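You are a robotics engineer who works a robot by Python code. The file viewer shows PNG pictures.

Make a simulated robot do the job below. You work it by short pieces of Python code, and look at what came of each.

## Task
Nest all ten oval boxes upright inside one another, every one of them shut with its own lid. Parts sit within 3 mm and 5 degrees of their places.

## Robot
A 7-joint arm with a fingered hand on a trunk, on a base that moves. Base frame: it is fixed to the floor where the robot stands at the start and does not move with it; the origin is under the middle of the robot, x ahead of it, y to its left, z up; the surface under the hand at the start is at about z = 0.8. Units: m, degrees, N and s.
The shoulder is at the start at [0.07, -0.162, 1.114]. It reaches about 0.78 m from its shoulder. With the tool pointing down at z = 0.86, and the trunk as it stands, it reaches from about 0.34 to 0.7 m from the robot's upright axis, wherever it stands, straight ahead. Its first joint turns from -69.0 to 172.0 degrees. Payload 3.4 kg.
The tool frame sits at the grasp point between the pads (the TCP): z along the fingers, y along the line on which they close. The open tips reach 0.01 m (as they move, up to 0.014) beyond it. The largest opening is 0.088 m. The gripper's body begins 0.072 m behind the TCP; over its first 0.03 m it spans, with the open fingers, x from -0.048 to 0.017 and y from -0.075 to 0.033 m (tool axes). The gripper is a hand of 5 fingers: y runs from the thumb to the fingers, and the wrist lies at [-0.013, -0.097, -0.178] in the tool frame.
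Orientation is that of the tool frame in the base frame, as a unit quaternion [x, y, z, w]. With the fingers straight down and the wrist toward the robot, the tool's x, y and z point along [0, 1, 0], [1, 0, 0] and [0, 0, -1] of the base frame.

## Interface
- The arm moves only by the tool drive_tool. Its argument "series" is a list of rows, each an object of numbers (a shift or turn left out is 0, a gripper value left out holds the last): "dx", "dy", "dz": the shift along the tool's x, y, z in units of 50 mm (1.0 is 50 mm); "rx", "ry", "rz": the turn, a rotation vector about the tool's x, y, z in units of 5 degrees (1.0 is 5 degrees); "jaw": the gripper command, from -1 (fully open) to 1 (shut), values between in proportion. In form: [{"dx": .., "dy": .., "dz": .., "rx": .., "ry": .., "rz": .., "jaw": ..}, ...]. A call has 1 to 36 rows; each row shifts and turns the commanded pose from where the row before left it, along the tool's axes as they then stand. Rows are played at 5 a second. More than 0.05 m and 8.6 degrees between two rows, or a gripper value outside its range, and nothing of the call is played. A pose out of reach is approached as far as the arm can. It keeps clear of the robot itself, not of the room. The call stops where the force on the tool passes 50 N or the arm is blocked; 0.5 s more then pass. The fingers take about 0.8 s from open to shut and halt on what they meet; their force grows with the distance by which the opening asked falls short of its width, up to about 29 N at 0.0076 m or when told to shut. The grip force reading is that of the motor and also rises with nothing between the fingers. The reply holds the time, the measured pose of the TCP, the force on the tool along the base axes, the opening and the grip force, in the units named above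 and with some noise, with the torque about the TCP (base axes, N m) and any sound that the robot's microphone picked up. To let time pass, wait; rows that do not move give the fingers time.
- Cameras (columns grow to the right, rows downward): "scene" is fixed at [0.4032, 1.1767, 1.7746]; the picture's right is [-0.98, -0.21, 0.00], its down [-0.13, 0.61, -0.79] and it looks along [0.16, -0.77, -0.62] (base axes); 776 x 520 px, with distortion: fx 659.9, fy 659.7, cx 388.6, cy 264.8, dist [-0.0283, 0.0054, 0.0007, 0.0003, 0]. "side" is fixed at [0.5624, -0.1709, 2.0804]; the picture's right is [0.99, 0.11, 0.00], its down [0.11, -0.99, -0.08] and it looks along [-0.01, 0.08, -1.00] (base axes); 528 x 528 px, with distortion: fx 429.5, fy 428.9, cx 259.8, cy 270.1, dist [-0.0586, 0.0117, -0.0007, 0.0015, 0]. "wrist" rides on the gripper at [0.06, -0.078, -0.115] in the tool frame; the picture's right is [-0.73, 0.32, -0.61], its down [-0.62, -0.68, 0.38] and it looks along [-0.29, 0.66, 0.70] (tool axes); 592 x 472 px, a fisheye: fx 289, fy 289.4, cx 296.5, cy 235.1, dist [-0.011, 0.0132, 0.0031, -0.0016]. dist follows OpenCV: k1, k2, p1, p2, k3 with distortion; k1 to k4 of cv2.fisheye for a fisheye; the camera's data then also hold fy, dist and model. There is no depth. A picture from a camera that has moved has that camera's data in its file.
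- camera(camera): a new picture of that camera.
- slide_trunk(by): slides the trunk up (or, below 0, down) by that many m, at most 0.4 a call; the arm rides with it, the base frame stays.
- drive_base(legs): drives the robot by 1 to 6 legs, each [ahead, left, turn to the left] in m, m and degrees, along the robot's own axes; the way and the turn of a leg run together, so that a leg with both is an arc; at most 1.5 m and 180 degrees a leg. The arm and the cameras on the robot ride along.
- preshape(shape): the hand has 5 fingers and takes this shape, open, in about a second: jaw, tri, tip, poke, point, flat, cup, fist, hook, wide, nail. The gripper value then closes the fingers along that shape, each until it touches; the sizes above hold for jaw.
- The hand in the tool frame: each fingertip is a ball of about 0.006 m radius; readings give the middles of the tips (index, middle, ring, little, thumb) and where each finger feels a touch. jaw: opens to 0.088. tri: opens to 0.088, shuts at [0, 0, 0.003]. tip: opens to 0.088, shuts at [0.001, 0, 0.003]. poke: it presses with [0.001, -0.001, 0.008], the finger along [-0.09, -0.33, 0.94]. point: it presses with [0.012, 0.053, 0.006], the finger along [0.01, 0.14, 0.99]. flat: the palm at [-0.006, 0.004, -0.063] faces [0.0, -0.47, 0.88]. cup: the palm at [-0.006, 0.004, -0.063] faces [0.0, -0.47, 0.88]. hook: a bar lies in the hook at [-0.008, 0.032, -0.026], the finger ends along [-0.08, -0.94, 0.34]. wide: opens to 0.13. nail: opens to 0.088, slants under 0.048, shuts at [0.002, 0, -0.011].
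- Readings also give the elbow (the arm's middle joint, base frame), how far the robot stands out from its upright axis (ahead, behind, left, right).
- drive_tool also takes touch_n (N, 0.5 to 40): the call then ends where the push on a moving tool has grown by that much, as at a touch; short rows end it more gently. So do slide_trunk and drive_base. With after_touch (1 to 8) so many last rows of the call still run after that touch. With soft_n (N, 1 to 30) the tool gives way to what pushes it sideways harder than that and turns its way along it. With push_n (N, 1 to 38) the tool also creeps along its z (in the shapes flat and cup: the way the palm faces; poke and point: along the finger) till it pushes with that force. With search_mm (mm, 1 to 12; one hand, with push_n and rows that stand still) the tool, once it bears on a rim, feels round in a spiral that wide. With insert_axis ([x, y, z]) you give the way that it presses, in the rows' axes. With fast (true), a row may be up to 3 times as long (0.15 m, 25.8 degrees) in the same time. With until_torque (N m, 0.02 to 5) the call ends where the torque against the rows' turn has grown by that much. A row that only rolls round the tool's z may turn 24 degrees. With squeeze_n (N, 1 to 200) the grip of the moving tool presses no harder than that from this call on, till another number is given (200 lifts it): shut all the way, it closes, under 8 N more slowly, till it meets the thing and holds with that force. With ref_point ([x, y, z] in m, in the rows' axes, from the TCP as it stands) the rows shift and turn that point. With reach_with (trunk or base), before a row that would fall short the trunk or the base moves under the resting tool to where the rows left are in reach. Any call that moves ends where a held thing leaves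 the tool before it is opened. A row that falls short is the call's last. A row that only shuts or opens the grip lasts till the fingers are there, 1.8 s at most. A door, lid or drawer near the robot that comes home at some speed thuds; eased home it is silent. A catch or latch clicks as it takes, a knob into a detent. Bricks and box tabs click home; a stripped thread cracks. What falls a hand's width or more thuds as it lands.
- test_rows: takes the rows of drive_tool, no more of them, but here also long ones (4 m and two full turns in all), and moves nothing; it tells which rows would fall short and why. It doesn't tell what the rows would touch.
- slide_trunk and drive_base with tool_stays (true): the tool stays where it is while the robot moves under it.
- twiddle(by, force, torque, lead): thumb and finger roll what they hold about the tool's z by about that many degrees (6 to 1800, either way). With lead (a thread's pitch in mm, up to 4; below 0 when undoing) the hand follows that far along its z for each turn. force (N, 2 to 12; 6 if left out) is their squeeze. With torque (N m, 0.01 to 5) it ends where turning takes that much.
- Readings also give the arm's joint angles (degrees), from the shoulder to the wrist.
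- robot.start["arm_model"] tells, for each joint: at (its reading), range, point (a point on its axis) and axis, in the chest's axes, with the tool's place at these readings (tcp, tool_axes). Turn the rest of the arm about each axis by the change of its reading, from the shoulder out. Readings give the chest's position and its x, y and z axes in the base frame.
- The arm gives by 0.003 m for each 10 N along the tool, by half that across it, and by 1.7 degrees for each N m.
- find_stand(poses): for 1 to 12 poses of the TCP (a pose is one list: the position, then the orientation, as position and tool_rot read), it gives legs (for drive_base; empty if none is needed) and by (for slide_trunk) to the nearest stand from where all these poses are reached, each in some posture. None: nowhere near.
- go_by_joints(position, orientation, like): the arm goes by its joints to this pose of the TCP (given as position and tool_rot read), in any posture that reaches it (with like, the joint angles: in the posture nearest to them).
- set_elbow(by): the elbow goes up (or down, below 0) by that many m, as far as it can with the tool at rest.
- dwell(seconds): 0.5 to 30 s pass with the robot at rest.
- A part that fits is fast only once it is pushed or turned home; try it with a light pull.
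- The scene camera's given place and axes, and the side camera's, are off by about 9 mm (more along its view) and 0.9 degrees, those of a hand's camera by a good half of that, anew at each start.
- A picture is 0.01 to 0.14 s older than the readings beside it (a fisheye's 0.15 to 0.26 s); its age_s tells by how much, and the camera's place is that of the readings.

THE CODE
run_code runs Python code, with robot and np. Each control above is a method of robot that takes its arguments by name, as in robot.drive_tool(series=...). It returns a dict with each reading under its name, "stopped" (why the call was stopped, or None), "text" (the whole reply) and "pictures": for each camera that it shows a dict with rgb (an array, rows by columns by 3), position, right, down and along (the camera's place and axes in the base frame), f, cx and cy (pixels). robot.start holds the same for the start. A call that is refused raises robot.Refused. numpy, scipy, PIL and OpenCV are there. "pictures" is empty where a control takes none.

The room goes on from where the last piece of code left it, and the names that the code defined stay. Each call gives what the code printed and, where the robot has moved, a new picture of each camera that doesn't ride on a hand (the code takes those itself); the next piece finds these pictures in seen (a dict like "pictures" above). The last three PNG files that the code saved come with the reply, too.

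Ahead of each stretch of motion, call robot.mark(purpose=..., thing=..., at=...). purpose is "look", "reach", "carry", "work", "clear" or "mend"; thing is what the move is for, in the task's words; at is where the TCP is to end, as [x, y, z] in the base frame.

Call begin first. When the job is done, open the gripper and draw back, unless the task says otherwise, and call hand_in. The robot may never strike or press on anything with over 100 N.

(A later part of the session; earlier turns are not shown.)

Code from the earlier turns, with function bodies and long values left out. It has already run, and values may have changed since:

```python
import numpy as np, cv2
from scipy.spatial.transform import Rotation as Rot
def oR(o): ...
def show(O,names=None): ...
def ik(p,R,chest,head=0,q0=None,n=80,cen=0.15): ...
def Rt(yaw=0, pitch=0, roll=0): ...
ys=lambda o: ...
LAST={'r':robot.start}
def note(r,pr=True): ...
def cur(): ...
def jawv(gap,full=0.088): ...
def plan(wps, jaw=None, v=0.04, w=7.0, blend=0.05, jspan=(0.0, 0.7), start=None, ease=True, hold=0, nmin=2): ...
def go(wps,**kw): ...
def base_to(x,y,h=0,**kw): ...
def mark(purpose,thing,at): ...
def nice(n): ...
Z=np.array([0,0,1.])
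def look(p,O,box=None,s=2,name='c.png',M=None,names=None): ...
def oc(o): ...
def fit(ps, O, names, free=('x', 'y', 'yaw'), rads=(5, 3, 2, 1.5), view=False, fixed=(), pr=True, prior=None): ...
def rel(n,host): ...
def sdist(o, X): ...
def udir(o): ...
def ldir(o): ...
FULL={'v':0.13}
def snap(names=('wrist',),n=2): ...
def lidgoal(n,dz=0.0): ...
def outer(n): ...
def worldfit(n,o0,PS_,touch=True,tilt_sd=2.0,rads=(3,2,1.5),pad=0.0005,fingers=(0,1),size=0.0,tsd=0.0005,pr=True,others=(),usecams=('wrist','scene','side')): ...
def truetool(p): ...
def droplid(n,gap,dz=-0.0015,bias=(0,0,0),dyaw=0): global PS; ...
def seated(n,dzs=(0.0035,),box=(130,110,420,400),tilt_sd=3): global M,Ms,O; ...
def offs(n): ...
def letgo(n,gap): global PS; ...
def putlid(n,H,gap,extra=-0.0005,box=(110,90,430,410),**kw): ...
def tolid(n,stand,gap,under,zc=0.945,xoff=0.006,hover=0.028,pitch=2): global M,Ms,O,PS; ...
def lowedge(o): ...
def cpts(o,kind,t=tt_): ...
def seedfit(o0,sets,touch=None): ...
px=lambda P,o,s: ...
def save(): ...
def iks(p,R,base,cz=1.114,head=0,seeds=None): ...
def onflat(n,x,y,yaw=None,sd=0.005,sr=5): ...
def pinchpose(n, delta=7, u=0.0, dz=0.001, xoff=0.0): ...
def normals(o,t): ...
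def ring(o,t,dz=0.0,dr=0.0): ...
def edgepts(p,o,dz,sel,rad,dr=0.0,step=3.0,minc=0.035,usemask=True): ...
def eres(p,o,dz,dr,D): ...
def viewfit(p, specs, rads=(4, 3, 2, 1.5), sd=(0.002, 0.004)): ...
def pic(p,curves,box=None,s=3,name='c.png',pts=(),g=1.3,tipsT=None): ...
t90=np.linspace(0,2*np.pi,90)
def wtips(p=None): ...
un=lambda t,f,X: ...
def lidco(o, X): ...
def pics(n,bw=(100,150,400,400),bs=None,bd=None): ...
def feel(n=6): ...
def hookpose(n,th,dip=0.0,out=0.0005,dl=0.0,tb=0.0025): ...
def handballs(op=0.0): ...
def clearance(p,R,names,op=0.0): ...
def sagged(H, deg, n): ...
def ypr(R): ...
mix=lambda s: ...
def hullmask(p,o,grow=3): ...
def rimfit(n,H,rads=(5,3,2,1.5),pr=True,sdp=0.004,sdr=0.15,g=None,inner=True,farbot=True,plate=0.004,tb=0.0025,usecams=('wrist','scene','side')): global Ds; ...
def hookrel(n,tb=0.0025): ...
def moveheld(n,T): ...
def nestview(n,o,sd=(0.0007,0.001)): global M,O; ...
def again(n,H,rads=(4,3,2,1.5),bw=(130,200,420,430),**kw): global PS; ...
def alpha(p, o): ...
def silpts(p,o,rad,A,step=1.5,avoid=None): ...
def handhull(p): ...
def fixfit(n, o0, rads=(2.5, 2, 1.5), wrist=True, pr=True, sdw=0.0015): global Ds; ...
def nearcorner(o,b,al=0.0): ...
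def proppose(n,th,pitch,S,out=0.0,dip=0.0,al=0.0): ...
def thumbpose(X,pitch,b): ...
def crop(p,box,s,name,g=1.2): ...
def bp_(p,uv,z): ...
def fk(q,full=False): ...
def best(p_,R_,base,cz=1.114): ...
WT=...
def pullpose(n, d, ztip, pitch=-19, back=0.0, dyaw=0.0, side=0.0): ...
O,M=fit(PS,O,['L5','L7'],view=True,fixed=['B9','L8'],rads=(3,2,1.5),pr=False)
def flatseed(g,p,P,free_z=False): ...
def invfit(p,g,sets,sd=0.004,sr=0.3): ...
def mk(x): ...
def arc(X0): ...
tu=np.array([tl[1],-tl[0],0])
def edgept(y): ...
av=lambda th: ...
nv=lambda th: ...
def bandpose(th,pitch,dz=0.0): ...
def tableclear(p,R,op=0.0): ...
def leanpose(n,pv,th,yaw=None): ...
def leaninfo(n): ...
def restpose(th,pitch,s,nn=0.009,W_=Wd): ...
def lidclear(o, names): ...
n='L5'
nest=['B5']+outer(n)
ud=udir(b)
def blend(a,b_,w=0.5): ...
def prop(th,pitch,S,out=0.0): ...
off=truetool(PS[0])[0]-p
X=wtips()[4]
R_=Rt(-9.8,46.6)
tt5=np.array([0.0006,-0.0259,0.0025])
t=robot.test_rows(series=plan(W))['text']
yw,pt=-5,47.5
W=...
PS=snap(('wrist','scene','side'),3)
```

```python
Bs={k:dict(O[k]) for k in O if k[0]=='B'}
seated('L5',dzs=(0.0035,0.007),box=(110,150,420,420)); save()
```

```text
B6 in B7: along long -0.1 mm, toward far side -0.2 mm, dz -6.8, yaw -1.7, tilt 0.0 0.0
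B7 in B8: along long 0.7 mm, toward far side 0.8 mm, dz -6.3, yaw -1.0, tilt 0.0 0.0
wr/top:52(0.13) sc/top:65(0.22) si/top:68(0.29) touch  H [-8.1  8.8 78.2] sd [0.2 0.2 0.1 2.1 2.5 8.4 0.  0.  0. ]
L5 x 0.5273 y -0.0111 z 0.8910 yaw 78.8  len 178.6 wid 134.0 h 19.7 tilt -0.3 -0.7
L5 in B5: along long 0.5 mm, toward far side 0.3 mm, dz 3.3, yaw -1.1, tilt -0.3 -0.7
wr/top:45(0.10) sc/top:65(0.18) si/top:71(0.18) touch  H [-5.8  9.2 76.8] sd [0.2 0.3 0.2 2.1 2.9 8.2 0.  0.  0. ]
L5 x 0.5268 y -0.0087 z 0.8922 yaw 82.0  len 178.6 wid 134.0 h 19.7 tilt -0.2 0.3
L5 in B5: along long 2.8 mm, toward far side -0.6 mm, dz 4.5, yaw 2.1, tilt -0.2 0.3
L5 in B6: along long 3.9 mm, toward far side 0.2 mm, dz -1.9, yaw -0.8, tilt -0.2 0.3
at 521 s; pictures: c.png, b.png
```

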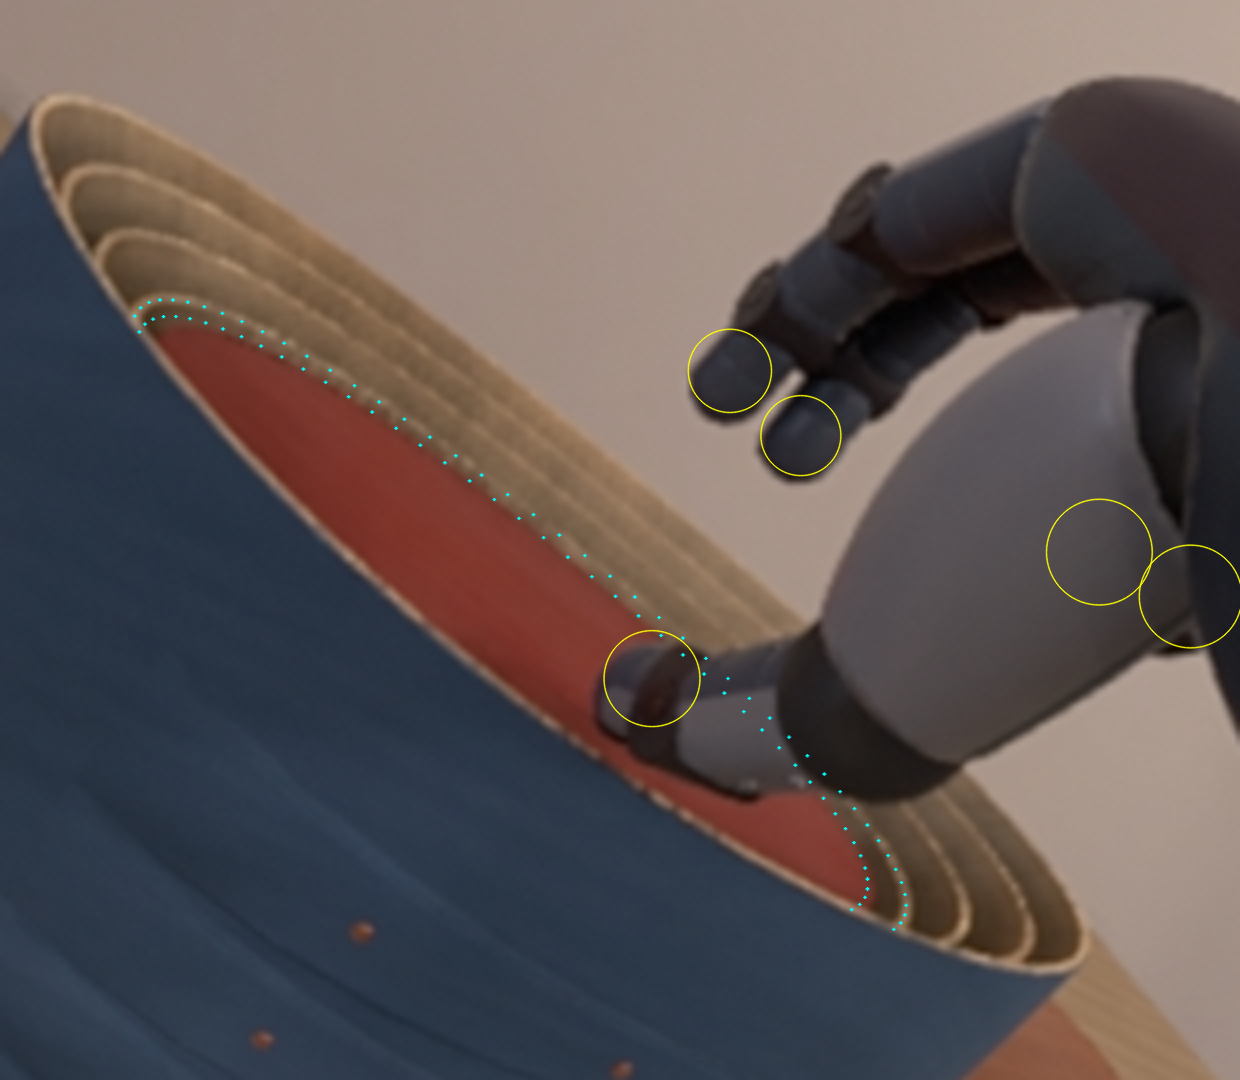

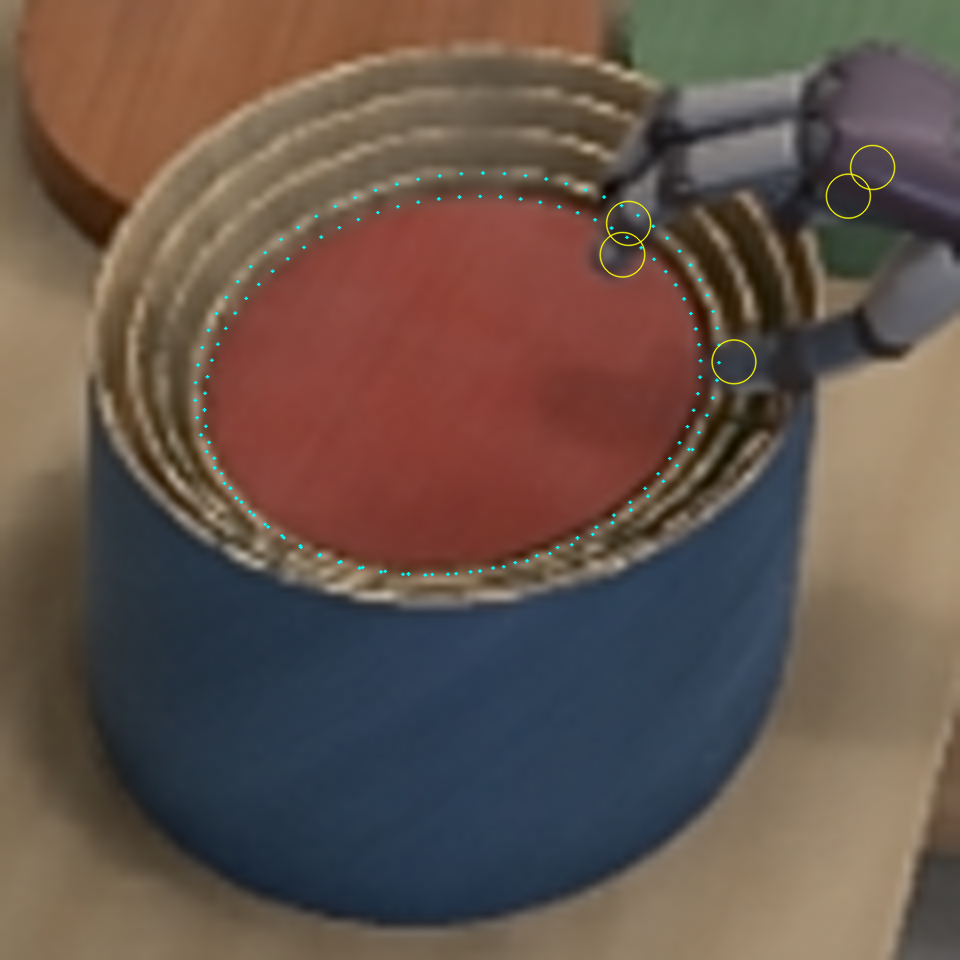

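```python
o,_,Ms=worldfit('L5',dict(lidgoal('L5'),z=O['B5']['z']+0.0033),PS,touch=False,tilt_sd=2,others=outer('L5'),rads=(2,1.5),pr=False); O['L5']=o; rel('L5','B5'); rel('L5','B6'); save()
O,M=fit(PS[1:],O,['L6','L9'],rads=(2,1.5),pr=False); show(O,['L6','L9'])
for uv in [(55,54),(40,32),(30,152),(5,118)]: print(uv,np.round(bp_(PS[2],uv,0.0),2))
def ringmargin(o,host):
    # how far the lid's middle lies inside the hull of the parts of its band that rest on the host
    from scipy.spatial import ConvexHull
    P=ring(o,np.linspace(0,2*np.pi,721),-o['h'],-0.001); P=P[sdist(host,P)[0]<-0.0005][:,:2]; H=ConvexHull(P); return -(H.equations[:,:2]@oc(o)[:2]+H.equations[:,2]).max()
for d in (0.018,0.022,0.025,0.03):
  for dl in (0,0.008):
    h=O['L9']; c=oc(h)-udir(h)*(h['b']+d-O['L6']['b'])+ldir(h)*dl; print(d,dl,round(ringmargin(dict(O['L6'],x=c[0],y=c[1]),h),4))
mark('clear',nice('L5'),cur()[0]+[0,0,0.06])
note(robot.slide_trunk(by=0.06))
p,R=cur()
for wp in ([(p+[0,0.03,0.01],Rt(0,47)),(np.array([0.45,0.13,0.97]),Rt(-3,0))],[(p+[0,0.05,0.0],Rt(5,65)),(np.array([0.45,0.13,0.99]),Rt(10,40)),(np.array([0.45,0.13,0.97]),Rt(-3,0))]):
    print(robot.test_rows(series=plan(wp))['text'][:400])
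```

```text
L5 in B5: along long 0.4 mm, toward far side 0.3 mm, dz 3.3, yaw -0.9, tilt -0.2 -0.6
L5 in B6: along long 1.5 mm, toward far side 1.0 mm, dz -3.0, yaw -3.7, tilt -0.2 -0.6
L6 x 0.6412 y 0.4483 z 0.8461 yaw 90.0  len 201.4 wid 153.0 h 20.8 tilt 0.0 0.0
L9 x 0.6413 y 0.4487 z 0.8245 yaw 85.1  len 270.2 wid 208.0 h 25.0 tilt 0.0 0.0
(55, 54) [-0.64  1.01]
(40, 32) [-0.74  1.13]
(30, 152) [-0.68  0.47]
(5, 118) [-0.84  0.64]
0.018 0 0.0308
0.018 0.008 0.0308
0.022 0 0.0243
0.022 0.008 0.0242
0.025 0 0.0202
0.025 0.008 0.0201
0.03 0 0.0134
0.03 0.008 0.0135
t 522.4 pos [0.466, 0.0019, 0.9973] yaw -4.8 pitch 47.4 roll -0.4 F [0.4, 0.2, 1.1] T [-0.01, 0.01, 0.03] gap 0.0365 ff 0.0 
   q [113.4, 70.7, -131.6, 103.5, 164.1, 36.9, -63.2] chest [-0.149, 0.3545, 1.1074] 
would fall short: row 3, 4, 5, 6, 7, 8, 9 (row 3: joint 3, 5 at its end (1 is at the shoulder); short by 0.012 m and 8.0 degrees; another posture of the arm reaches the last pose; with reach_with the robot looks for a place from which the rows are in reach)
fingertips at the last pose, as now bent (base frame): [[0.472, 0.137, 0.967], [0.472, 0.122, 0.967], [0.442, 0.109, 1.016], [0.44, 0.099, 1.0
would fall short: row 8, 9, 10, 11, 12, 13 (row 8: joint 3, 5 at its end (1 is at the shoulder); short by 0.006 m and 6.0 degrees; another posture of the arm reaches the last pose; with reach_with the robot looks for a place from which the rows are in reach)
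fingertips at the last pose, as now bent (base frame): [[0.472, 0.137, 0.967], [0.472, 0.122, 0.967], [0.442, 0.109, 1.016], [0.44, 0.099, 1.
at 522 s; pictures: scene, side
```

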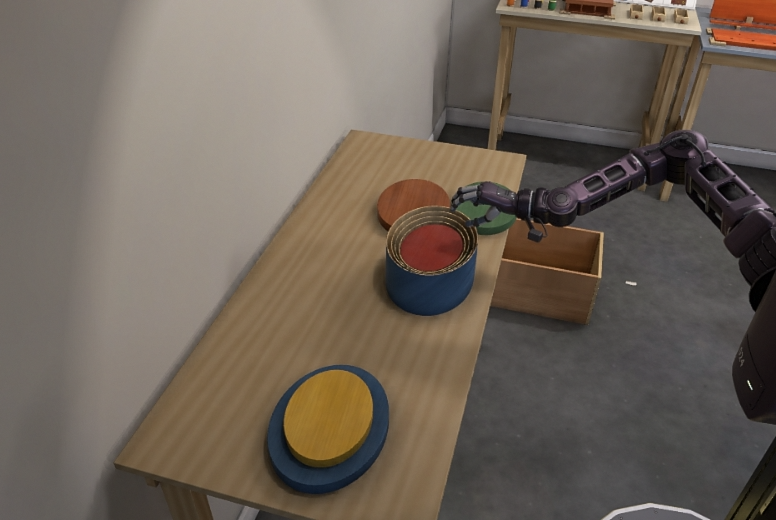

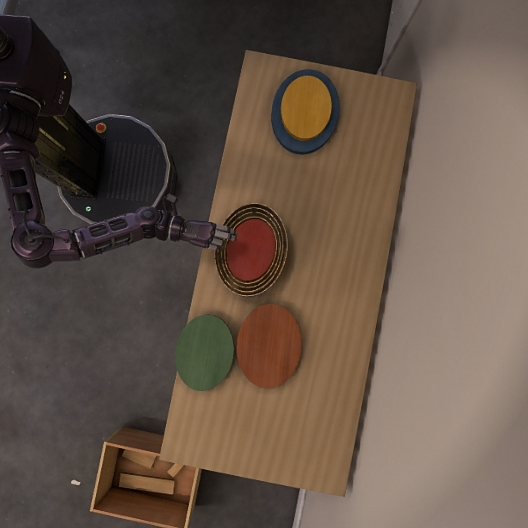

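```python
def swing(q1,q2,chest):
    HB=np.r_[handballs()[:,:4],[[0,0.03,0,0.01],[0,0.035,-0.06,0.015],[-0.04,0.02,-0.07,0.015]]]; out=[]
    for s in np.linspace(0,1,11):
        t_,R_,P_,A_=fk((1-s)*np.array(q1)+s*np.array(q2),True); X=t_+chest+HB[:,:3]@R_.T; k=(X[:,2]-HB[:,3]).argmin()
        out.append((round(s,1),np.round(t_+chest,3).tolist(),'low',np.round(X[k]-[0,0,HB[k,3]],3).tolist()))
    return out
r=LAST['r']; print([k for k in r.keys()])
qn=[113.4,70.7,-131.6,103.5,164.1,36.9,-63.2]; ch=np.array([-0.149,0.3545,1.1074])
pt_=np.array([0.46,0.135,0.97]); Rp=Rt(-2,0)
for sd in ([80,40,-80,65,60,-70,30],[110,50,-120,70,60,-60,60]):
    q2,e,m,_=ik(pt_,Rp,ch,0,np.array(sd,float)); print(np.round(q2),e,m)
    for l in swing(qn,q2,ch): print('  ',l)
```

```text
['stopped', 'text', 'time_s', 'position', 'tool_rot', 'wrist_force', 'torque', 'finger_gap', 'finger_force', 'shape', 'fingertips', 'joint angles', 'elbow', 'trunk travel left (down, up)', 'robot x, y, heading', 'stands out', 'chest position', 'chest axes', 'pictures']
[101.  48. -99.  88.  71. -63.  48.] 2.52880874002311e-16 18.33543619323261
   (np.float64(0.0), [0.464, -0.001, 1.0], 'low', [0.449, 0.001, 0.973])
   (np.float64(0.1), [0.475, 0.052, 1.017], 'low', [0.46, 0.052, 0.989])
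   (np.float64(0.2), [0.474, 0.1, 1.024], 'low', [0.459, 0.098, 0.996])
   (np.float64(0.3), [0.467, 0.139, 1.022], 'low', [0.451, 0.135, 0.996])
   (np.float64(0.4), [0.457, 0.167, 1.013], 'low', [0.44, 0.16, 0.989])
   (np.float64(0.5), [0.448, 0.183, 1.0], 'low', [0.429, 0.175, 0.978])
   (np.float64(0.6), [0.442, 0.188, 0.986], 'low', [0.422, 0.179, 0.968])
   (np.float64(0.7), [0.441, 0.184, 0.974], 'low', [0.419, 0.175, 0.959])
   (np.float64(0.8), [0.444, 0.172, 0.967], 'low', [0.42, 0.165, 0.954])
   (np.float64(0.9), [0.451, 0.155, 0.965], 'low', [0.426, 0.151, 0.955])
   (np.float64(1.0), [0.46, 0.135, 0.97], 'low', [0.435, 0.136, 0.96])
[ 102.   48. -101.   88.   72.  -62.   49.] 1.9467195331714205e-16 19.38567165281534
   (np.float64(0.0), [0.464, -0.001, 1.0], 'low', [0.449, 0.001, 0.973])
   (np.float64(0.1), [0.475, 0.052, 1.016], 'low', [0.46, 0.051, 0.989])
   (np.float64(0.2), [0.474, 0.099, 1.023], 'low', [0.459, 0.097, 0.996])
   (np.float64(0.3), [0.468, 0.138, 1.021], 'low', [0.451, 0.133, 0.995])
   (np.float64(0.4), [0.458, 0.166, 1.012], 'low', [0.44, 0.159, 0.988])
   (np.float64(0.5), [0.449, 0.182, 1.0], 'low', [0.43, 0.174, 0.978])
   (np.float64(0.6), [0.443, 0.187, 0.986], 'low', [0.422, 0.178, 0.968])
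   (np.float64(0.7), [0.441, 0.183, 0.974], 'low', [0.419, 0.174, 0.959])
   (np.float64(0.8), [0.444, 0.171, 0.966], 'low', [0.42, 0.164, 0.954])
   (np.float64(0.9), [0.45, 0.155, 0.965], 'low', [0.426, 0.151, 0.954])
   (np.float64(1.0), [0.46, 0.135, 0.97], 'low', [0.435, 0.136, 0.96])
at 522 s; pictures: none, as the robot has not moved
```

```python
stand=np.array([0.035,0.68])
mark('reach',nice('L9'),[0.69,0.45,0.825])
r=robot.go_by_joints(position=pt_.tolist(),orientation=Rot.from_matrix(Rp).as_quat().tolist(),like=[101,48,-99,88,71,-63,48]); note(r)
note(robot.preshape(shape='wide')); FULL['v']=0.13
base_to(*stand)
PS=snap(('wrist','scene','side'),2)
O,M=fit(PS,O,['L6','L9'],view=True,rads=(3,2,1.5),pr=False); show(O,['L6','L9'])
look(PS[0],O,None,2,'a.png',M,names=['L6','L9']); print(truetool(PS[0])[0]-cur()[0])
```

```text
t 524.8 pos [0.4617, 0.1357, 0.97] yaw -2.1 pitch -0.0 roll 0.2 F [-0.6, 0.6, 0.7] T [0.01, 0.01, 0.01] gap 0.0368 ff 0.1 
   q [98.6, 49.1, -95.2, 88.7, 69.2, -64.5, 47.7] chest [-0.1494, 0.3559, 1.1089] 
t 525.7 pos [0.4615, 0.1359, 0.97] yaw -2.1 pitch 0.2 roll 0.3 F [-0.7, 0.7, -0.4] T [-0.01, 0.0, 0.0] gap 0.1273 ff 0.2 
   q [98.7, 49.1, -95.3, 88.8, 69.2, -64.4, 47.7] chest [-0.1494, 0.3558, 1.1087] 
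t 528.2 pos [0.6449, 0.452, 0.9711] yaw -2.4 pitch -0.0 roll 0.2 F [-0.6, 0.2, 0.0] T [0.01, -0.03, -0.03] gap 0.1293 ff 0.1 
   q [98.7, 49.1, -95.3, 88.6, 69.3, -64.5, 47.4] chest [0.0357, 0.6768, 1.1096] 
L6 x 0.6411 y 0.4484 z 0.8461 yaw 89.8  len 201.4 wid 153.0 h 20.8 tilt 0.0 0.0
L9 x 0.6412 y 0.4485 z 0.8245 yaw 84.8  len 270.2 wid 208.0 h 25.0 tilt 0.0 0.0
[-8.53842499e-05  2.60730882e-03 -5.62891450e-04]
at 528 s; pictures: scene, side, a.png
```

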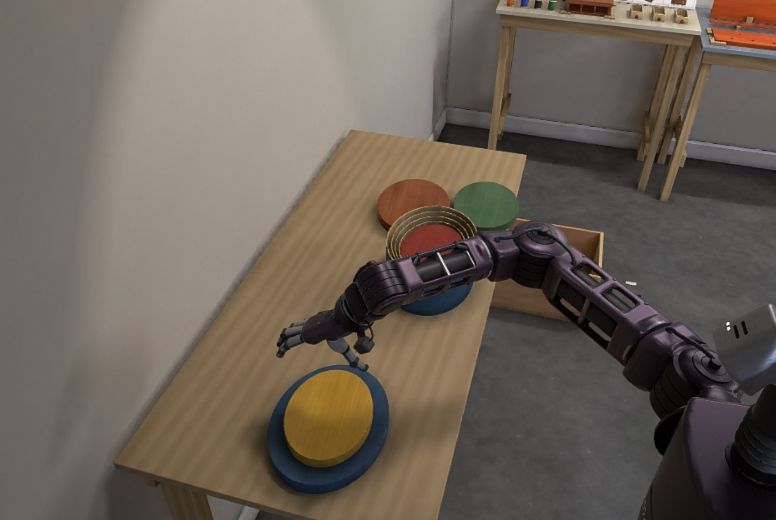

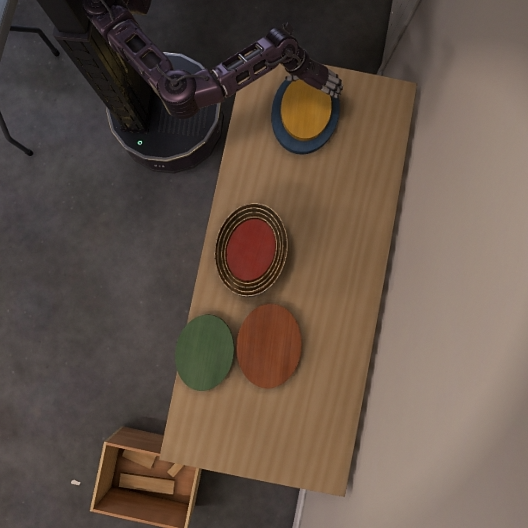

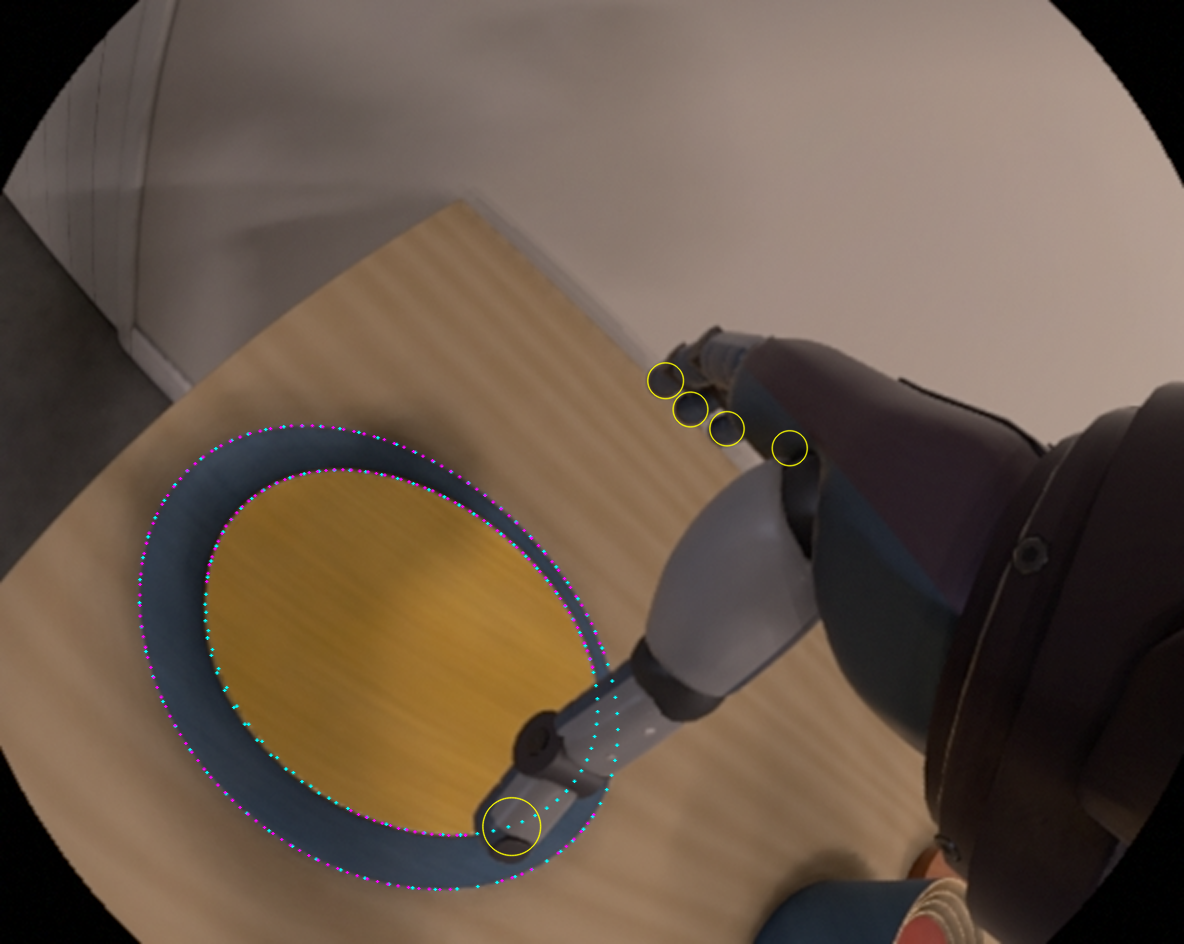

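```python
off=truetool(PS[0])[0]-cur()[0]; off[2]=0; du=-tu
def edgedist(X): return (np.array(X)-edgept(0.0))@tu
pg,Rg,yw=pullpose('L9',du,0.813,back=0.007); pg=pg-off; print(pg,yw,np.round(pg+WT@Rg.T,4))
wp=[(pg+[0,0,0.05],Rt(yw,-14)),(pg,Rg),(pg+du*0.015,Rg)]
t=robot.test_rows(series=plan(wp))['text']; print(t[:200])
if t.startswith('every row is in reach'):
    mark('reach',nice('L9'),pg)
    go(wp,v=[0.028,0.012,0.005],blend=0.008,w=4)
    L=0.133; mark('carry',nice('L6'),pg+du*0.16)
    r=robot.drive_base(legs=[[float(du[0]*L),float(du[1]*L),0]],touch_n=12); note(r)
    PS=snap(('wrist','scene','side'),2)
    for n in ('L9','L6'): onflat(n,O[n]['x']+du[0]*0.14,O[n]['y']+du[1]*0.14,sd=0.008,sr=6)
    O,M=fit(PS,O,['L6','L9'],view=True,rads=(4,3,2,1.5),pr=False); show(O,['L6','L9']); rel('L6','L9'); print('overhang',O['L9']['b']-edgedist(oc(O['L9'])))
    look(PS[0],O,None,2,'a.png',M,names=['L6','L9']); print(truetool(PS[0])[0]-cur()[0])
```

```text
[0.68778394 0.44919415 0.82565576] -2.477082990395546 [[0.7594 0.451  0.8143]
 [0.7585 0.4366 0.813 ]
 [0.7571 0.4231 0.8159]
 [0.758  0.4074 0.8348]
 [0.6253 0.4519 0.8605]]
every row is in reach
fingertips at the last pose, as now bent (base frame): [[0.743, 0.454, 0.813], [0.743, 0.44, 0.812], [0.744, 0.426, 0.816], [0.742, 0.411, 0.834], [0.609, 0.454, 0.86]]
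t 531.2 pos [0.6728, 0.4518, 0.8259] yaw -2.5 pitch -19.1 roll -0.0 F [0.4, -0.4, 0.4] T [0.01, -0.02, 0.0] gap 0.1302 ff 0.1 
   q [83.3, 29.7, -96.0, 47.8, 84.7, -62.6, 23.0] chest [0.0354, 0.6786, 1.1112] ["joints allow a turn about the tool's z of: [50.0, -30.0]"]
t 536.6 pos [0.5409, 0.4623, 0.8248] yaw -2.5 pitch -19.3 roll -0.0 F [-0.8, -0.2, 0.5] T [0.02, -0.01, 0.0] gap 0.1296 ff 0.1 
   q [83.3, 29.7, -96.0, 47.8, 84.7, -62.7, 23.0] chest [-0.0951, 0.6871, 1.1114] 
L6 x 0.5129 y 0.4520 z 0.8461 yaw 94.0  len 201.4 wid 153.0 h 20.8 tilt 0.0 0.0
L9 x 0.5020 y 0.4526 z 0.8245 yaw 89.3  len 270.2 wid 208.0 h 25.0 tilt 0.0 0.0
L6 in L9: along long -0.4 mm, toward far side 10.9 mm, dz 21.6, yaw 4.6, tilt 0.0 0.0
overhang 0.01947348701135386
[ 0.00108984  0.0011804  -0.00020362]
at 537 s; pictures: scene, side, a.png
```

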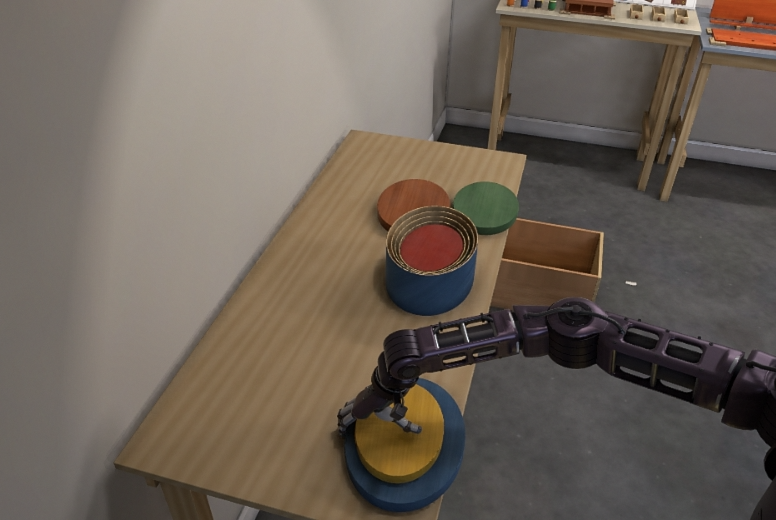

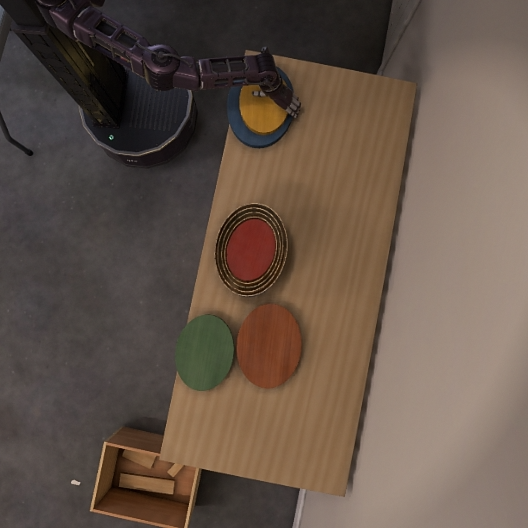

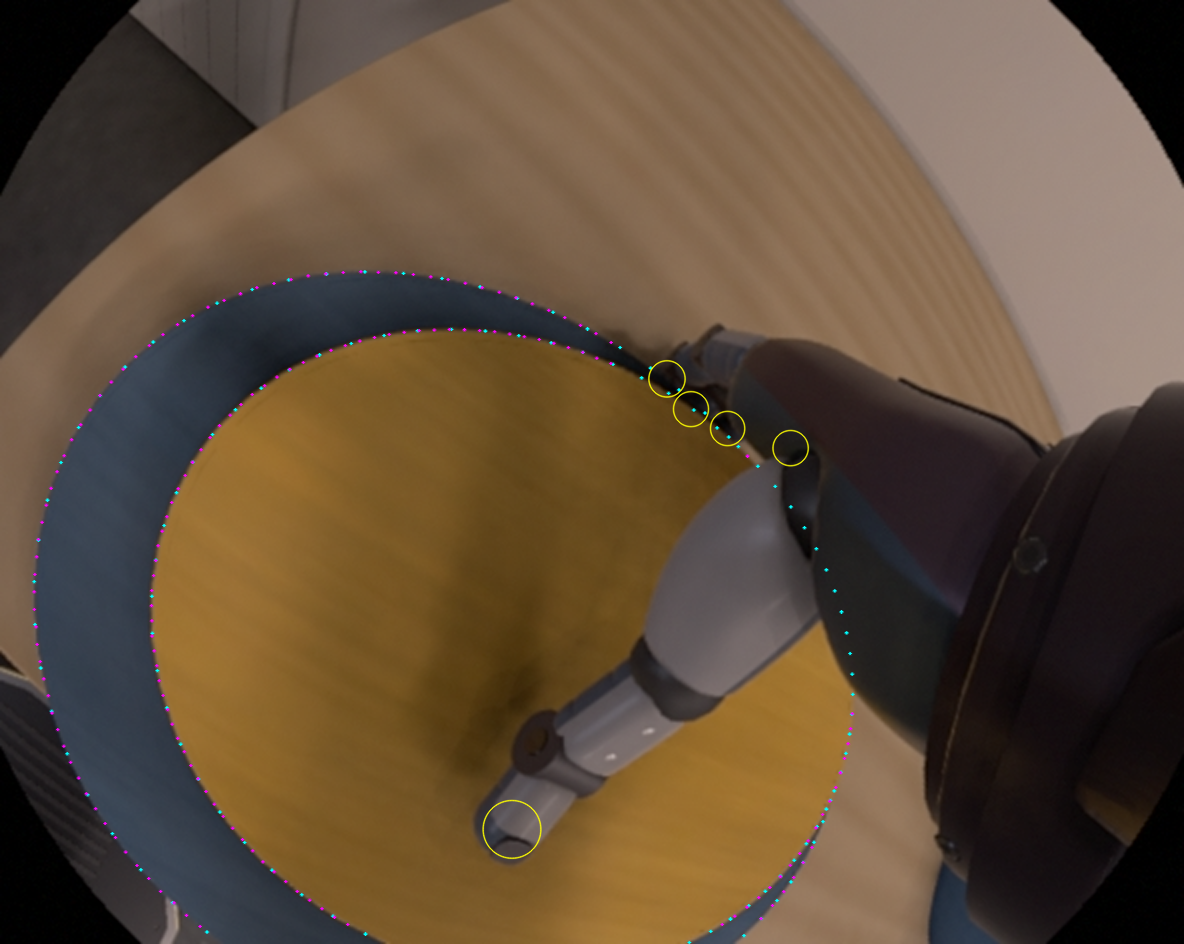

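```python
print(np.round(sdist(O['L9'],wtips()[:3])[0]*1000,1))
off=truetool(PS[0])[0]-cur()[0]; off[2]=0; p,R=cur()
L9n=dict(O['L9'],x=O['L9']['x']+du[0]*0.013,y=O['L9']['y']+du[1]*0.013); O['L6']['x']+=du[0]*0.012; O['L6']['y']+=du[1]*0.012
d6=-udir(L9n); pg,Rg,yw=pullpose('L6',d6,0.8355,back=0.004,side=0.005,dyaw=-2); pg=pg-off; print(pg,yw,np.round(pg+WT@Rg.T,4))
need=0.023-sdist(L9n,oc(O['L6'])+d6*O['L6']['b'])[0][0]; print('need',need)
wp=[(p+du*0.013,R),(p+du*0.011+Z*0.023,R),(pg,Rg),(pg+d6*(need+0.004-0.010),Rg)]
mark('carry',nice('L6'),wp[-1][0])
r=go(wp[:1],v=0.005)
r=go(wp[1:],v=[0.009,0.006,0.008],w=3,blend=0.004,hold=2)
PS=snap(('wrist','scene','side'),2); O['L9']=L9n
onflat('L6',O['L6']['x']+d6[0]*(need-0.01),O['L6']['y']+d6[1]*(need-0.01),sd=0.005,sr=6)
O,M=fit(PS,O,['L6','L9'],view=True,rads=(4,3,2,1.5),pr=False); show(O,['L6','L9']); rel('L6','L9')
print('L9 overhang',O['L9']['b']-edgedist(oc(O['L9'])),'L6 overhang',sdist(O['L9'],oc(O['L6'])-udir(O['L6'])*O['L6']['b'])[0],'margin',ringmargin(O['L6'],O['L9']))
look(PS[0],O,None,2,'a.png',M,names=['L6','L9']); print(np.round(sdist(O['L6'],wtips()[:3])[0]*1000,1))
```

```text
[6.8 5.8 8.2]
[0.51586049 0.45598208 0.84815576] -0.5985364598208545 [[0.5874 0.4601 0.8368]
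 [0.5869 0.4457 0.8355]
 [0.586  0.4321 0.8384]
 [0.5875 0.4165 0.8573]
 [0.4533 0.4566 0.883 ]]
need 0.06240097955582189
t 537.6 pos [0.5278, 0.4635, 0.825] yaw -2.5 pitch -19.2 roll -0.1 F [0.2, 0.1, 0.6] T [0.0, 0.02, 0.03] gap 0.1298 ff 0.1 
   q [83.7, 33.2, -96.6, 55.4, 82.7, -62.7, 27.7] chest [-0.0948, 0.6871, 1.1114] ['touch: [-, [-0.0093, 0.0658, -0.0104], -, -, -]', "joints allow a turn about the tool's z of: [60.0, -40.0]"]
t 540.9 pos [0.4591, 0.4561, 0.8468] yaw -0.8 pitch -19.2 roll 0.0 F [-0.1, 0.3, -0.2] T [0.01, -0.01, 0.02] gap 0.1298 ff 0.0 
   q [88.4, 48.0, -99.1, 84.0, 78.2, -65.7, 40.4] chest [-0.0955, 0.6876, 1.107] ['mean force: [-0.03, 0.14, -0.1]', "joints allow a turn about the tool's z of: [70.0, -70.0]"]
L6 x 0.4495 y 0.4525 z 0.8461 yaw 94.0  len 201.4 wid 153.0 h 20.8 tilt 0.0 0.0
L9 x 0.4907 y 0.4531 z 0.8245 yaw 89.7  len 270.2 wid 208.0 h 25.0 tilt 0.0 0.0
L6 in L9: along long -0.8 mm, toward far side -41.3 mm, dz 21.6, yaw 4.3, tilt 0.0 0.0
L9 overhang 0.0307045984012774 L6 overhang [0.01364865] margin 0.03863214379949953
[4.7 5.  7. ]
at 541 s; pictures: scene, side, a.png
```

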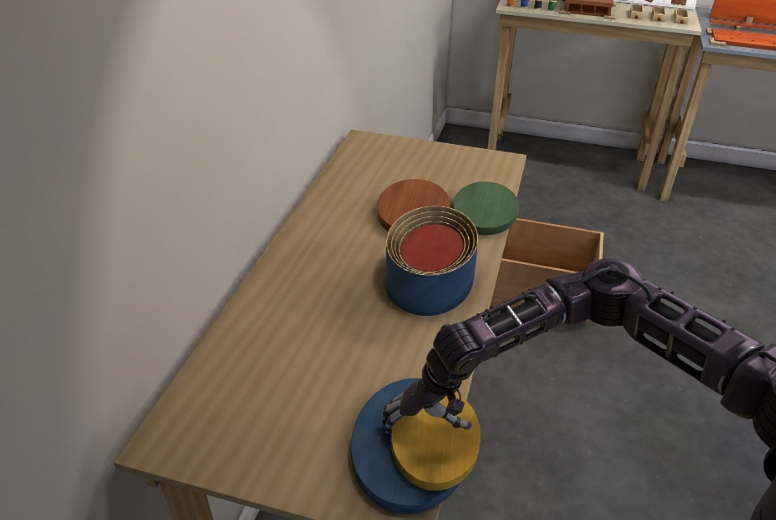

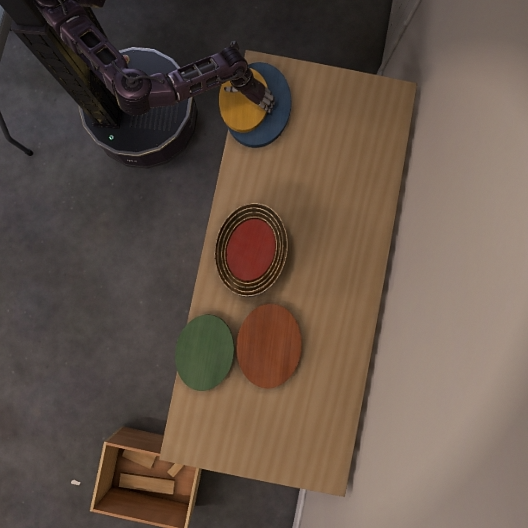

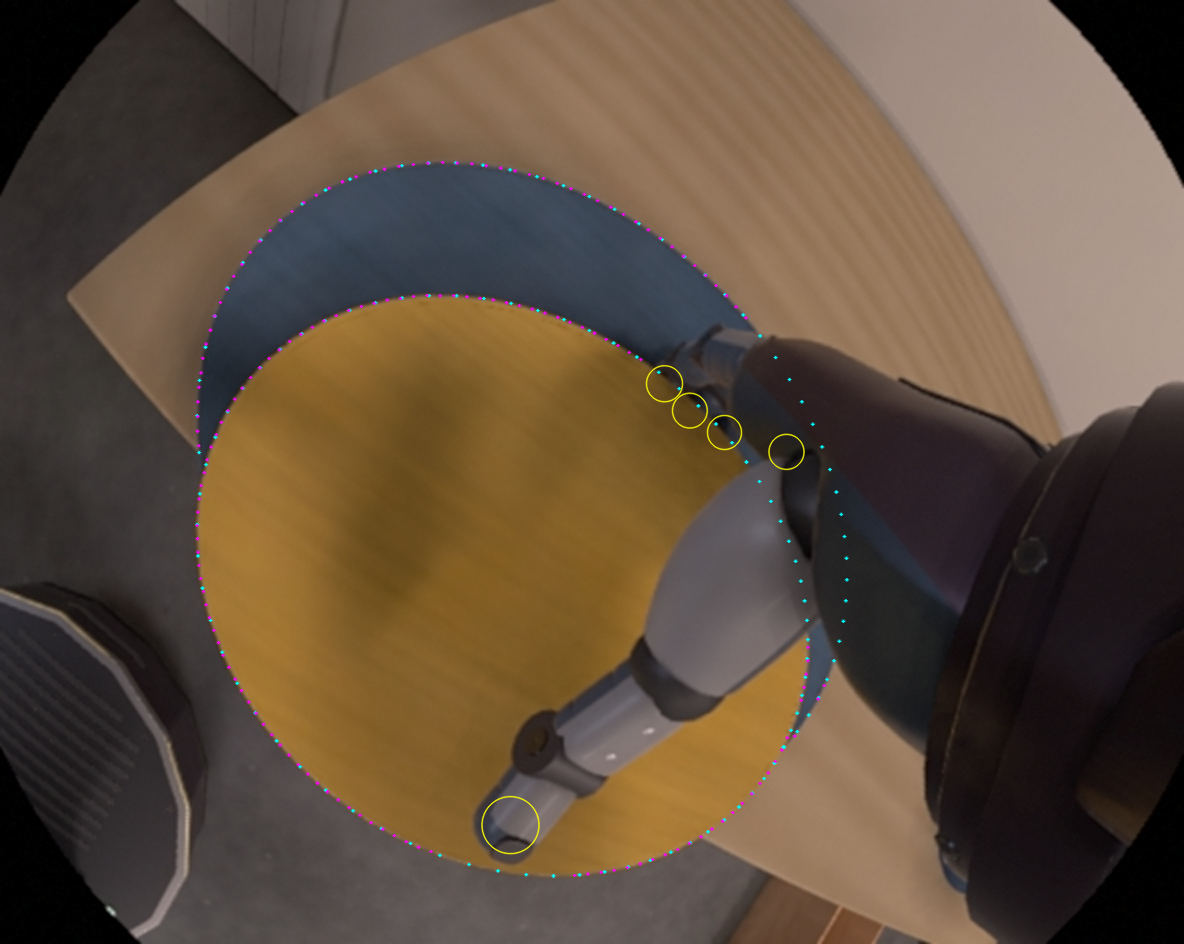

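```python
p,R=cur(); d6=-udir(O['L9']); L=0.0125
print('margin after',ringmargin(dict(O['L6'],x=O['L6']['x']+d6[0]*L,y=O['L6']['y']+d6[1]*L),O['L9']))
mark('carry',nice('L6'),p+d6*L)
r=go([(p+d6*L,R)],v=0.003)
pe=p+d6*L; mark('reach',nice('L6'),[0.37,0.447,0.84])
r=go([(pe-d6*0.004+[0,0,0.02],R),(pe+[-0.005,0,0.055],Rt(0,-3))],v=[0.01,0.022],blend=0.01)
note(robot.preshape(shape='tri')); FULL['v']=0.088
PS=snap(('wrist','scene','side'),2); O['L6']['x']+=d6[0]*L; O['L6']['y']+=d6[1]*L
O,M=fit(PS,O,['L6','L9'],view=True,rads=(4,3,2,1.5),pr=False); show(O,['L6','L9'])
print('L9 overhang',O['L9']['b']-edgedist(oc(O['L9'])),'L6 overhang',sdist(O['L9'],oc(O['L6'])-udir(O['L6'])*O['L6']['b'])[0],'margin',ringmargin(O['L6'],O['L9']))
o,_,Ms=worldfit('L6',O['L6'],PS,touch=False,tilt_sd=0.3,size=0.001,others=['L9'],rads=(2,1.5,1.5))
look(PS[0],O,None,2,'a.png',M,names=['L6','L9'])
O['L6']['h']=0.0213
def under(n,depth,pitch,gap=0.044,below=0.012):
    # thumb tip's middle so far inside the near edge and so far under the band
    o=O[n]; R_=Rt(ys(o),pitch); X=oc(o)-udir(o)*(o['b']-depth)-(o['h']+below)*Z
    return X-R_@np.array([0,-(gap/2+0.008),0.003]),R_
n='L6'; pre=under(n,-0.022,99); pin=under(n,0.018,99); print(pre[0],pin[0])
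wp=[(np.array([0.385,0.45,0.925]),Rt(3,35)),(np.array([0.32,0.445,0.885]),Rt(4,80)),pre,pin]
print(robot.test_rows(series=plan(wp))['text'])
```

```text
margin after 0.018239753302025152
t 542.3 pos [0.4477, 0.4561, 0.8477] yaw -0.8 pitch -19.2 roll 0.0 F [0.8, 0.0, 0.3] T [0.02, 0.01, 0.0] gap 0.1298 ff 0.0 
   q [88.4, 49.9, -99.1, 87.9, 77.0, -66.0, 42.5] chest [-0.0957, 0.6875, 1.107] ["joints allow a turn about the tool's z of: [70.0, -70.0]"]
t 544.5 pos [0.4417, 0.4566, 0.9019] yaw 0.3 pitch -2.8 roll -0.1 F [0.7, -0.8, 0.5] T [0.04, 0.01, -0.02] gap 0.1298 ff 0.1 
   q [91.5, 59.8, -96.4, 106.5, 61.9, -62.8, 54.1] chest [-0.0958, 0.6874, 1.107] ["joints allow a turn about the tool's z of: [90.0, -90.0]"]
t 545.4 pos [0.4416, 0.4567, 0.9019] yaw 0.4 pitch -2.8 roll -0.1 F [1.0, 0.7, -0.2] T [-0.01, 0.02, 0.03] gap 0.0819 ff 0.0 
   q [91.5, 59.8, -96.4, 106.6, 61.9, -62.8, 54.1] chest [-0.0959, 0.6874, 1.107] 
L6 x 0.4372 y 0.4531 z 0.8461 yaw 93.8  len 201.4 wid 153.0 h 20.8 tilt 0.0 0.0
L9 x 0.4907 y 0.4531 z 0.8245 yaw 89.8  len 270.2 wid 208.0 h 25.0 tilt 0.0 0.0
L9 overhang 0.03074288815619905 L6 overhang [0.02592541] margin 0.018239753302025208
wr/top:94(0.06) sc/top:76(0.09) sc/bot:45(0.07) si/top:30(0.07) touch  H [-3.1 -1.2 55.8] sd [0.1 0.3 0.3 2.9 3.3 3.1 0.3 0.1 0.3]
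L6 x 0.4371 y 0.4532 z 0.8463 yaw 93.8  len 201.3 wid 152.9 h 20.8 tilt -0.0 0.0
[0.33123985 0.44603401 0.84199372] [0.37115084 0.44870101 0.84199372]
every row is in reach
fingertips at the last pose, as now bent (base frame): [[0.363, 0.455, 0.892], [0.365, 0.441, 0.892], [0.326, 0.425, 0.829], [0.323, 0.415, 0.827], [0.379, 0.449, 0.793]]
at 550 s; pictures: scene, side, a.png
```

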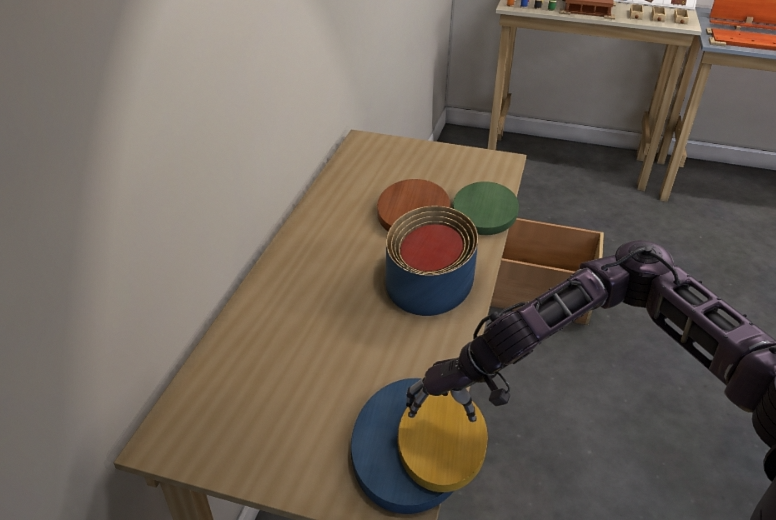

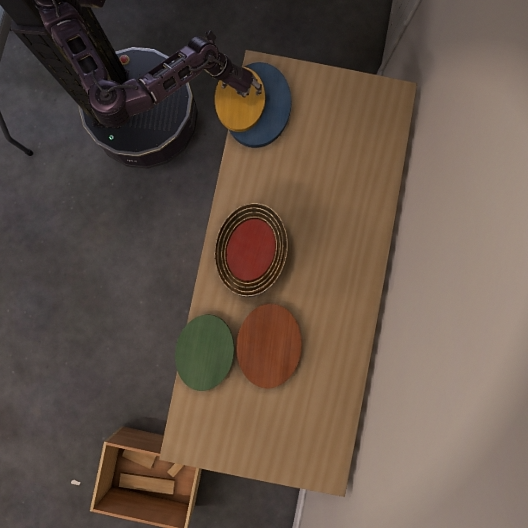

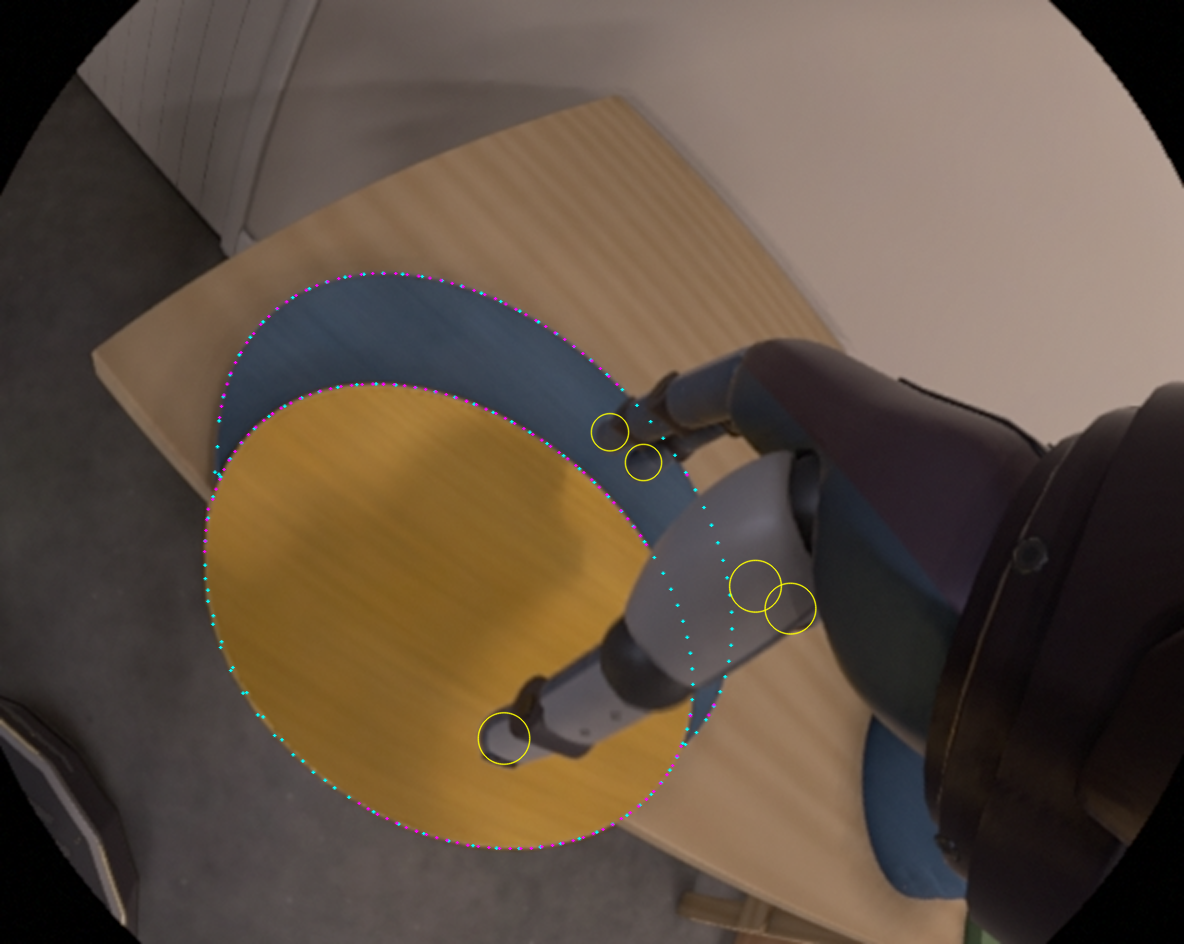

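```python
mark('reach',nice(n),pin[0])
r=go(wp[:3],v=[0.03,0.03,0.018],w=7.5,blend=0.03,jaw=jawv(0.044),jspan=(0.1,0.5),hold=2)
PS=snap(('wrist','scene','side'),2)
O,M=fit(PS,O,['L6','L9'],view=True,rads=(3,2,1.5),pr=False); show(O,['L6','L9'])
print('off',truetool(PS[0])[0]-cur()[0],lidco(O[n],wtips()[[0,1,4]]),LAST['r']['fingertips'])
look(PS[0],O,None,2,'a.png',M,names=['L6','L9']); pic(PS[1],[ring(O[n],t90),ring(O[n],t90,-O[n]['h'])],(380,370,560,510),6,'b.png',tipsT=wtips()[[0,1,4]])
```

```text
t 554.8 pos [0.3295, 0.4456, 0.8417] yaw -176.7 pitch 81.0 roll -179.6 F [0.0, 0.2, 0.6] T [0.03, 0.0, -0.01] gap 0.0433 ff 0.1 
   q [-3.7, 43.4, -39.7, 88.1, -126.8, -80.6, 156.4] chest [-0.096, 0.6889, 1.111] ['mean force: [0.08, 0.14, 0.03]', "joints allow a turn about the tool's z of: [30.0, -170.0]"]
L6 x 0.4373 y 0.4530 z 0.8461 yaw 94.1  len 201.4 wid 153.0 h 21.3 tilt 0.0 0.0
L9 x 0.4906 y 0.4532 z 0.8245 yaw 89.9  len 270.2 wid 208.0 h 25.0 tilt 0.0 0.0
off [ 1.95504790e-03  1.07834918e-03 -5.47822004e-05] [[  7.6 -30.9  44.9]
 [ -5.4 -30.7  44.8]
 [  1.  -23.2 -10.6]] [[0.0063, 0.028, 0.0031], [-0.0067, 0.0278, 0.0033], [-0.0209, -0.0068, -0.0466], [-0.0311, -0.0072, -0.0527], [-0.0001, -0.0281, 0.002]]
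at 555 s; pictures: scene, side, a.png, b.png
```

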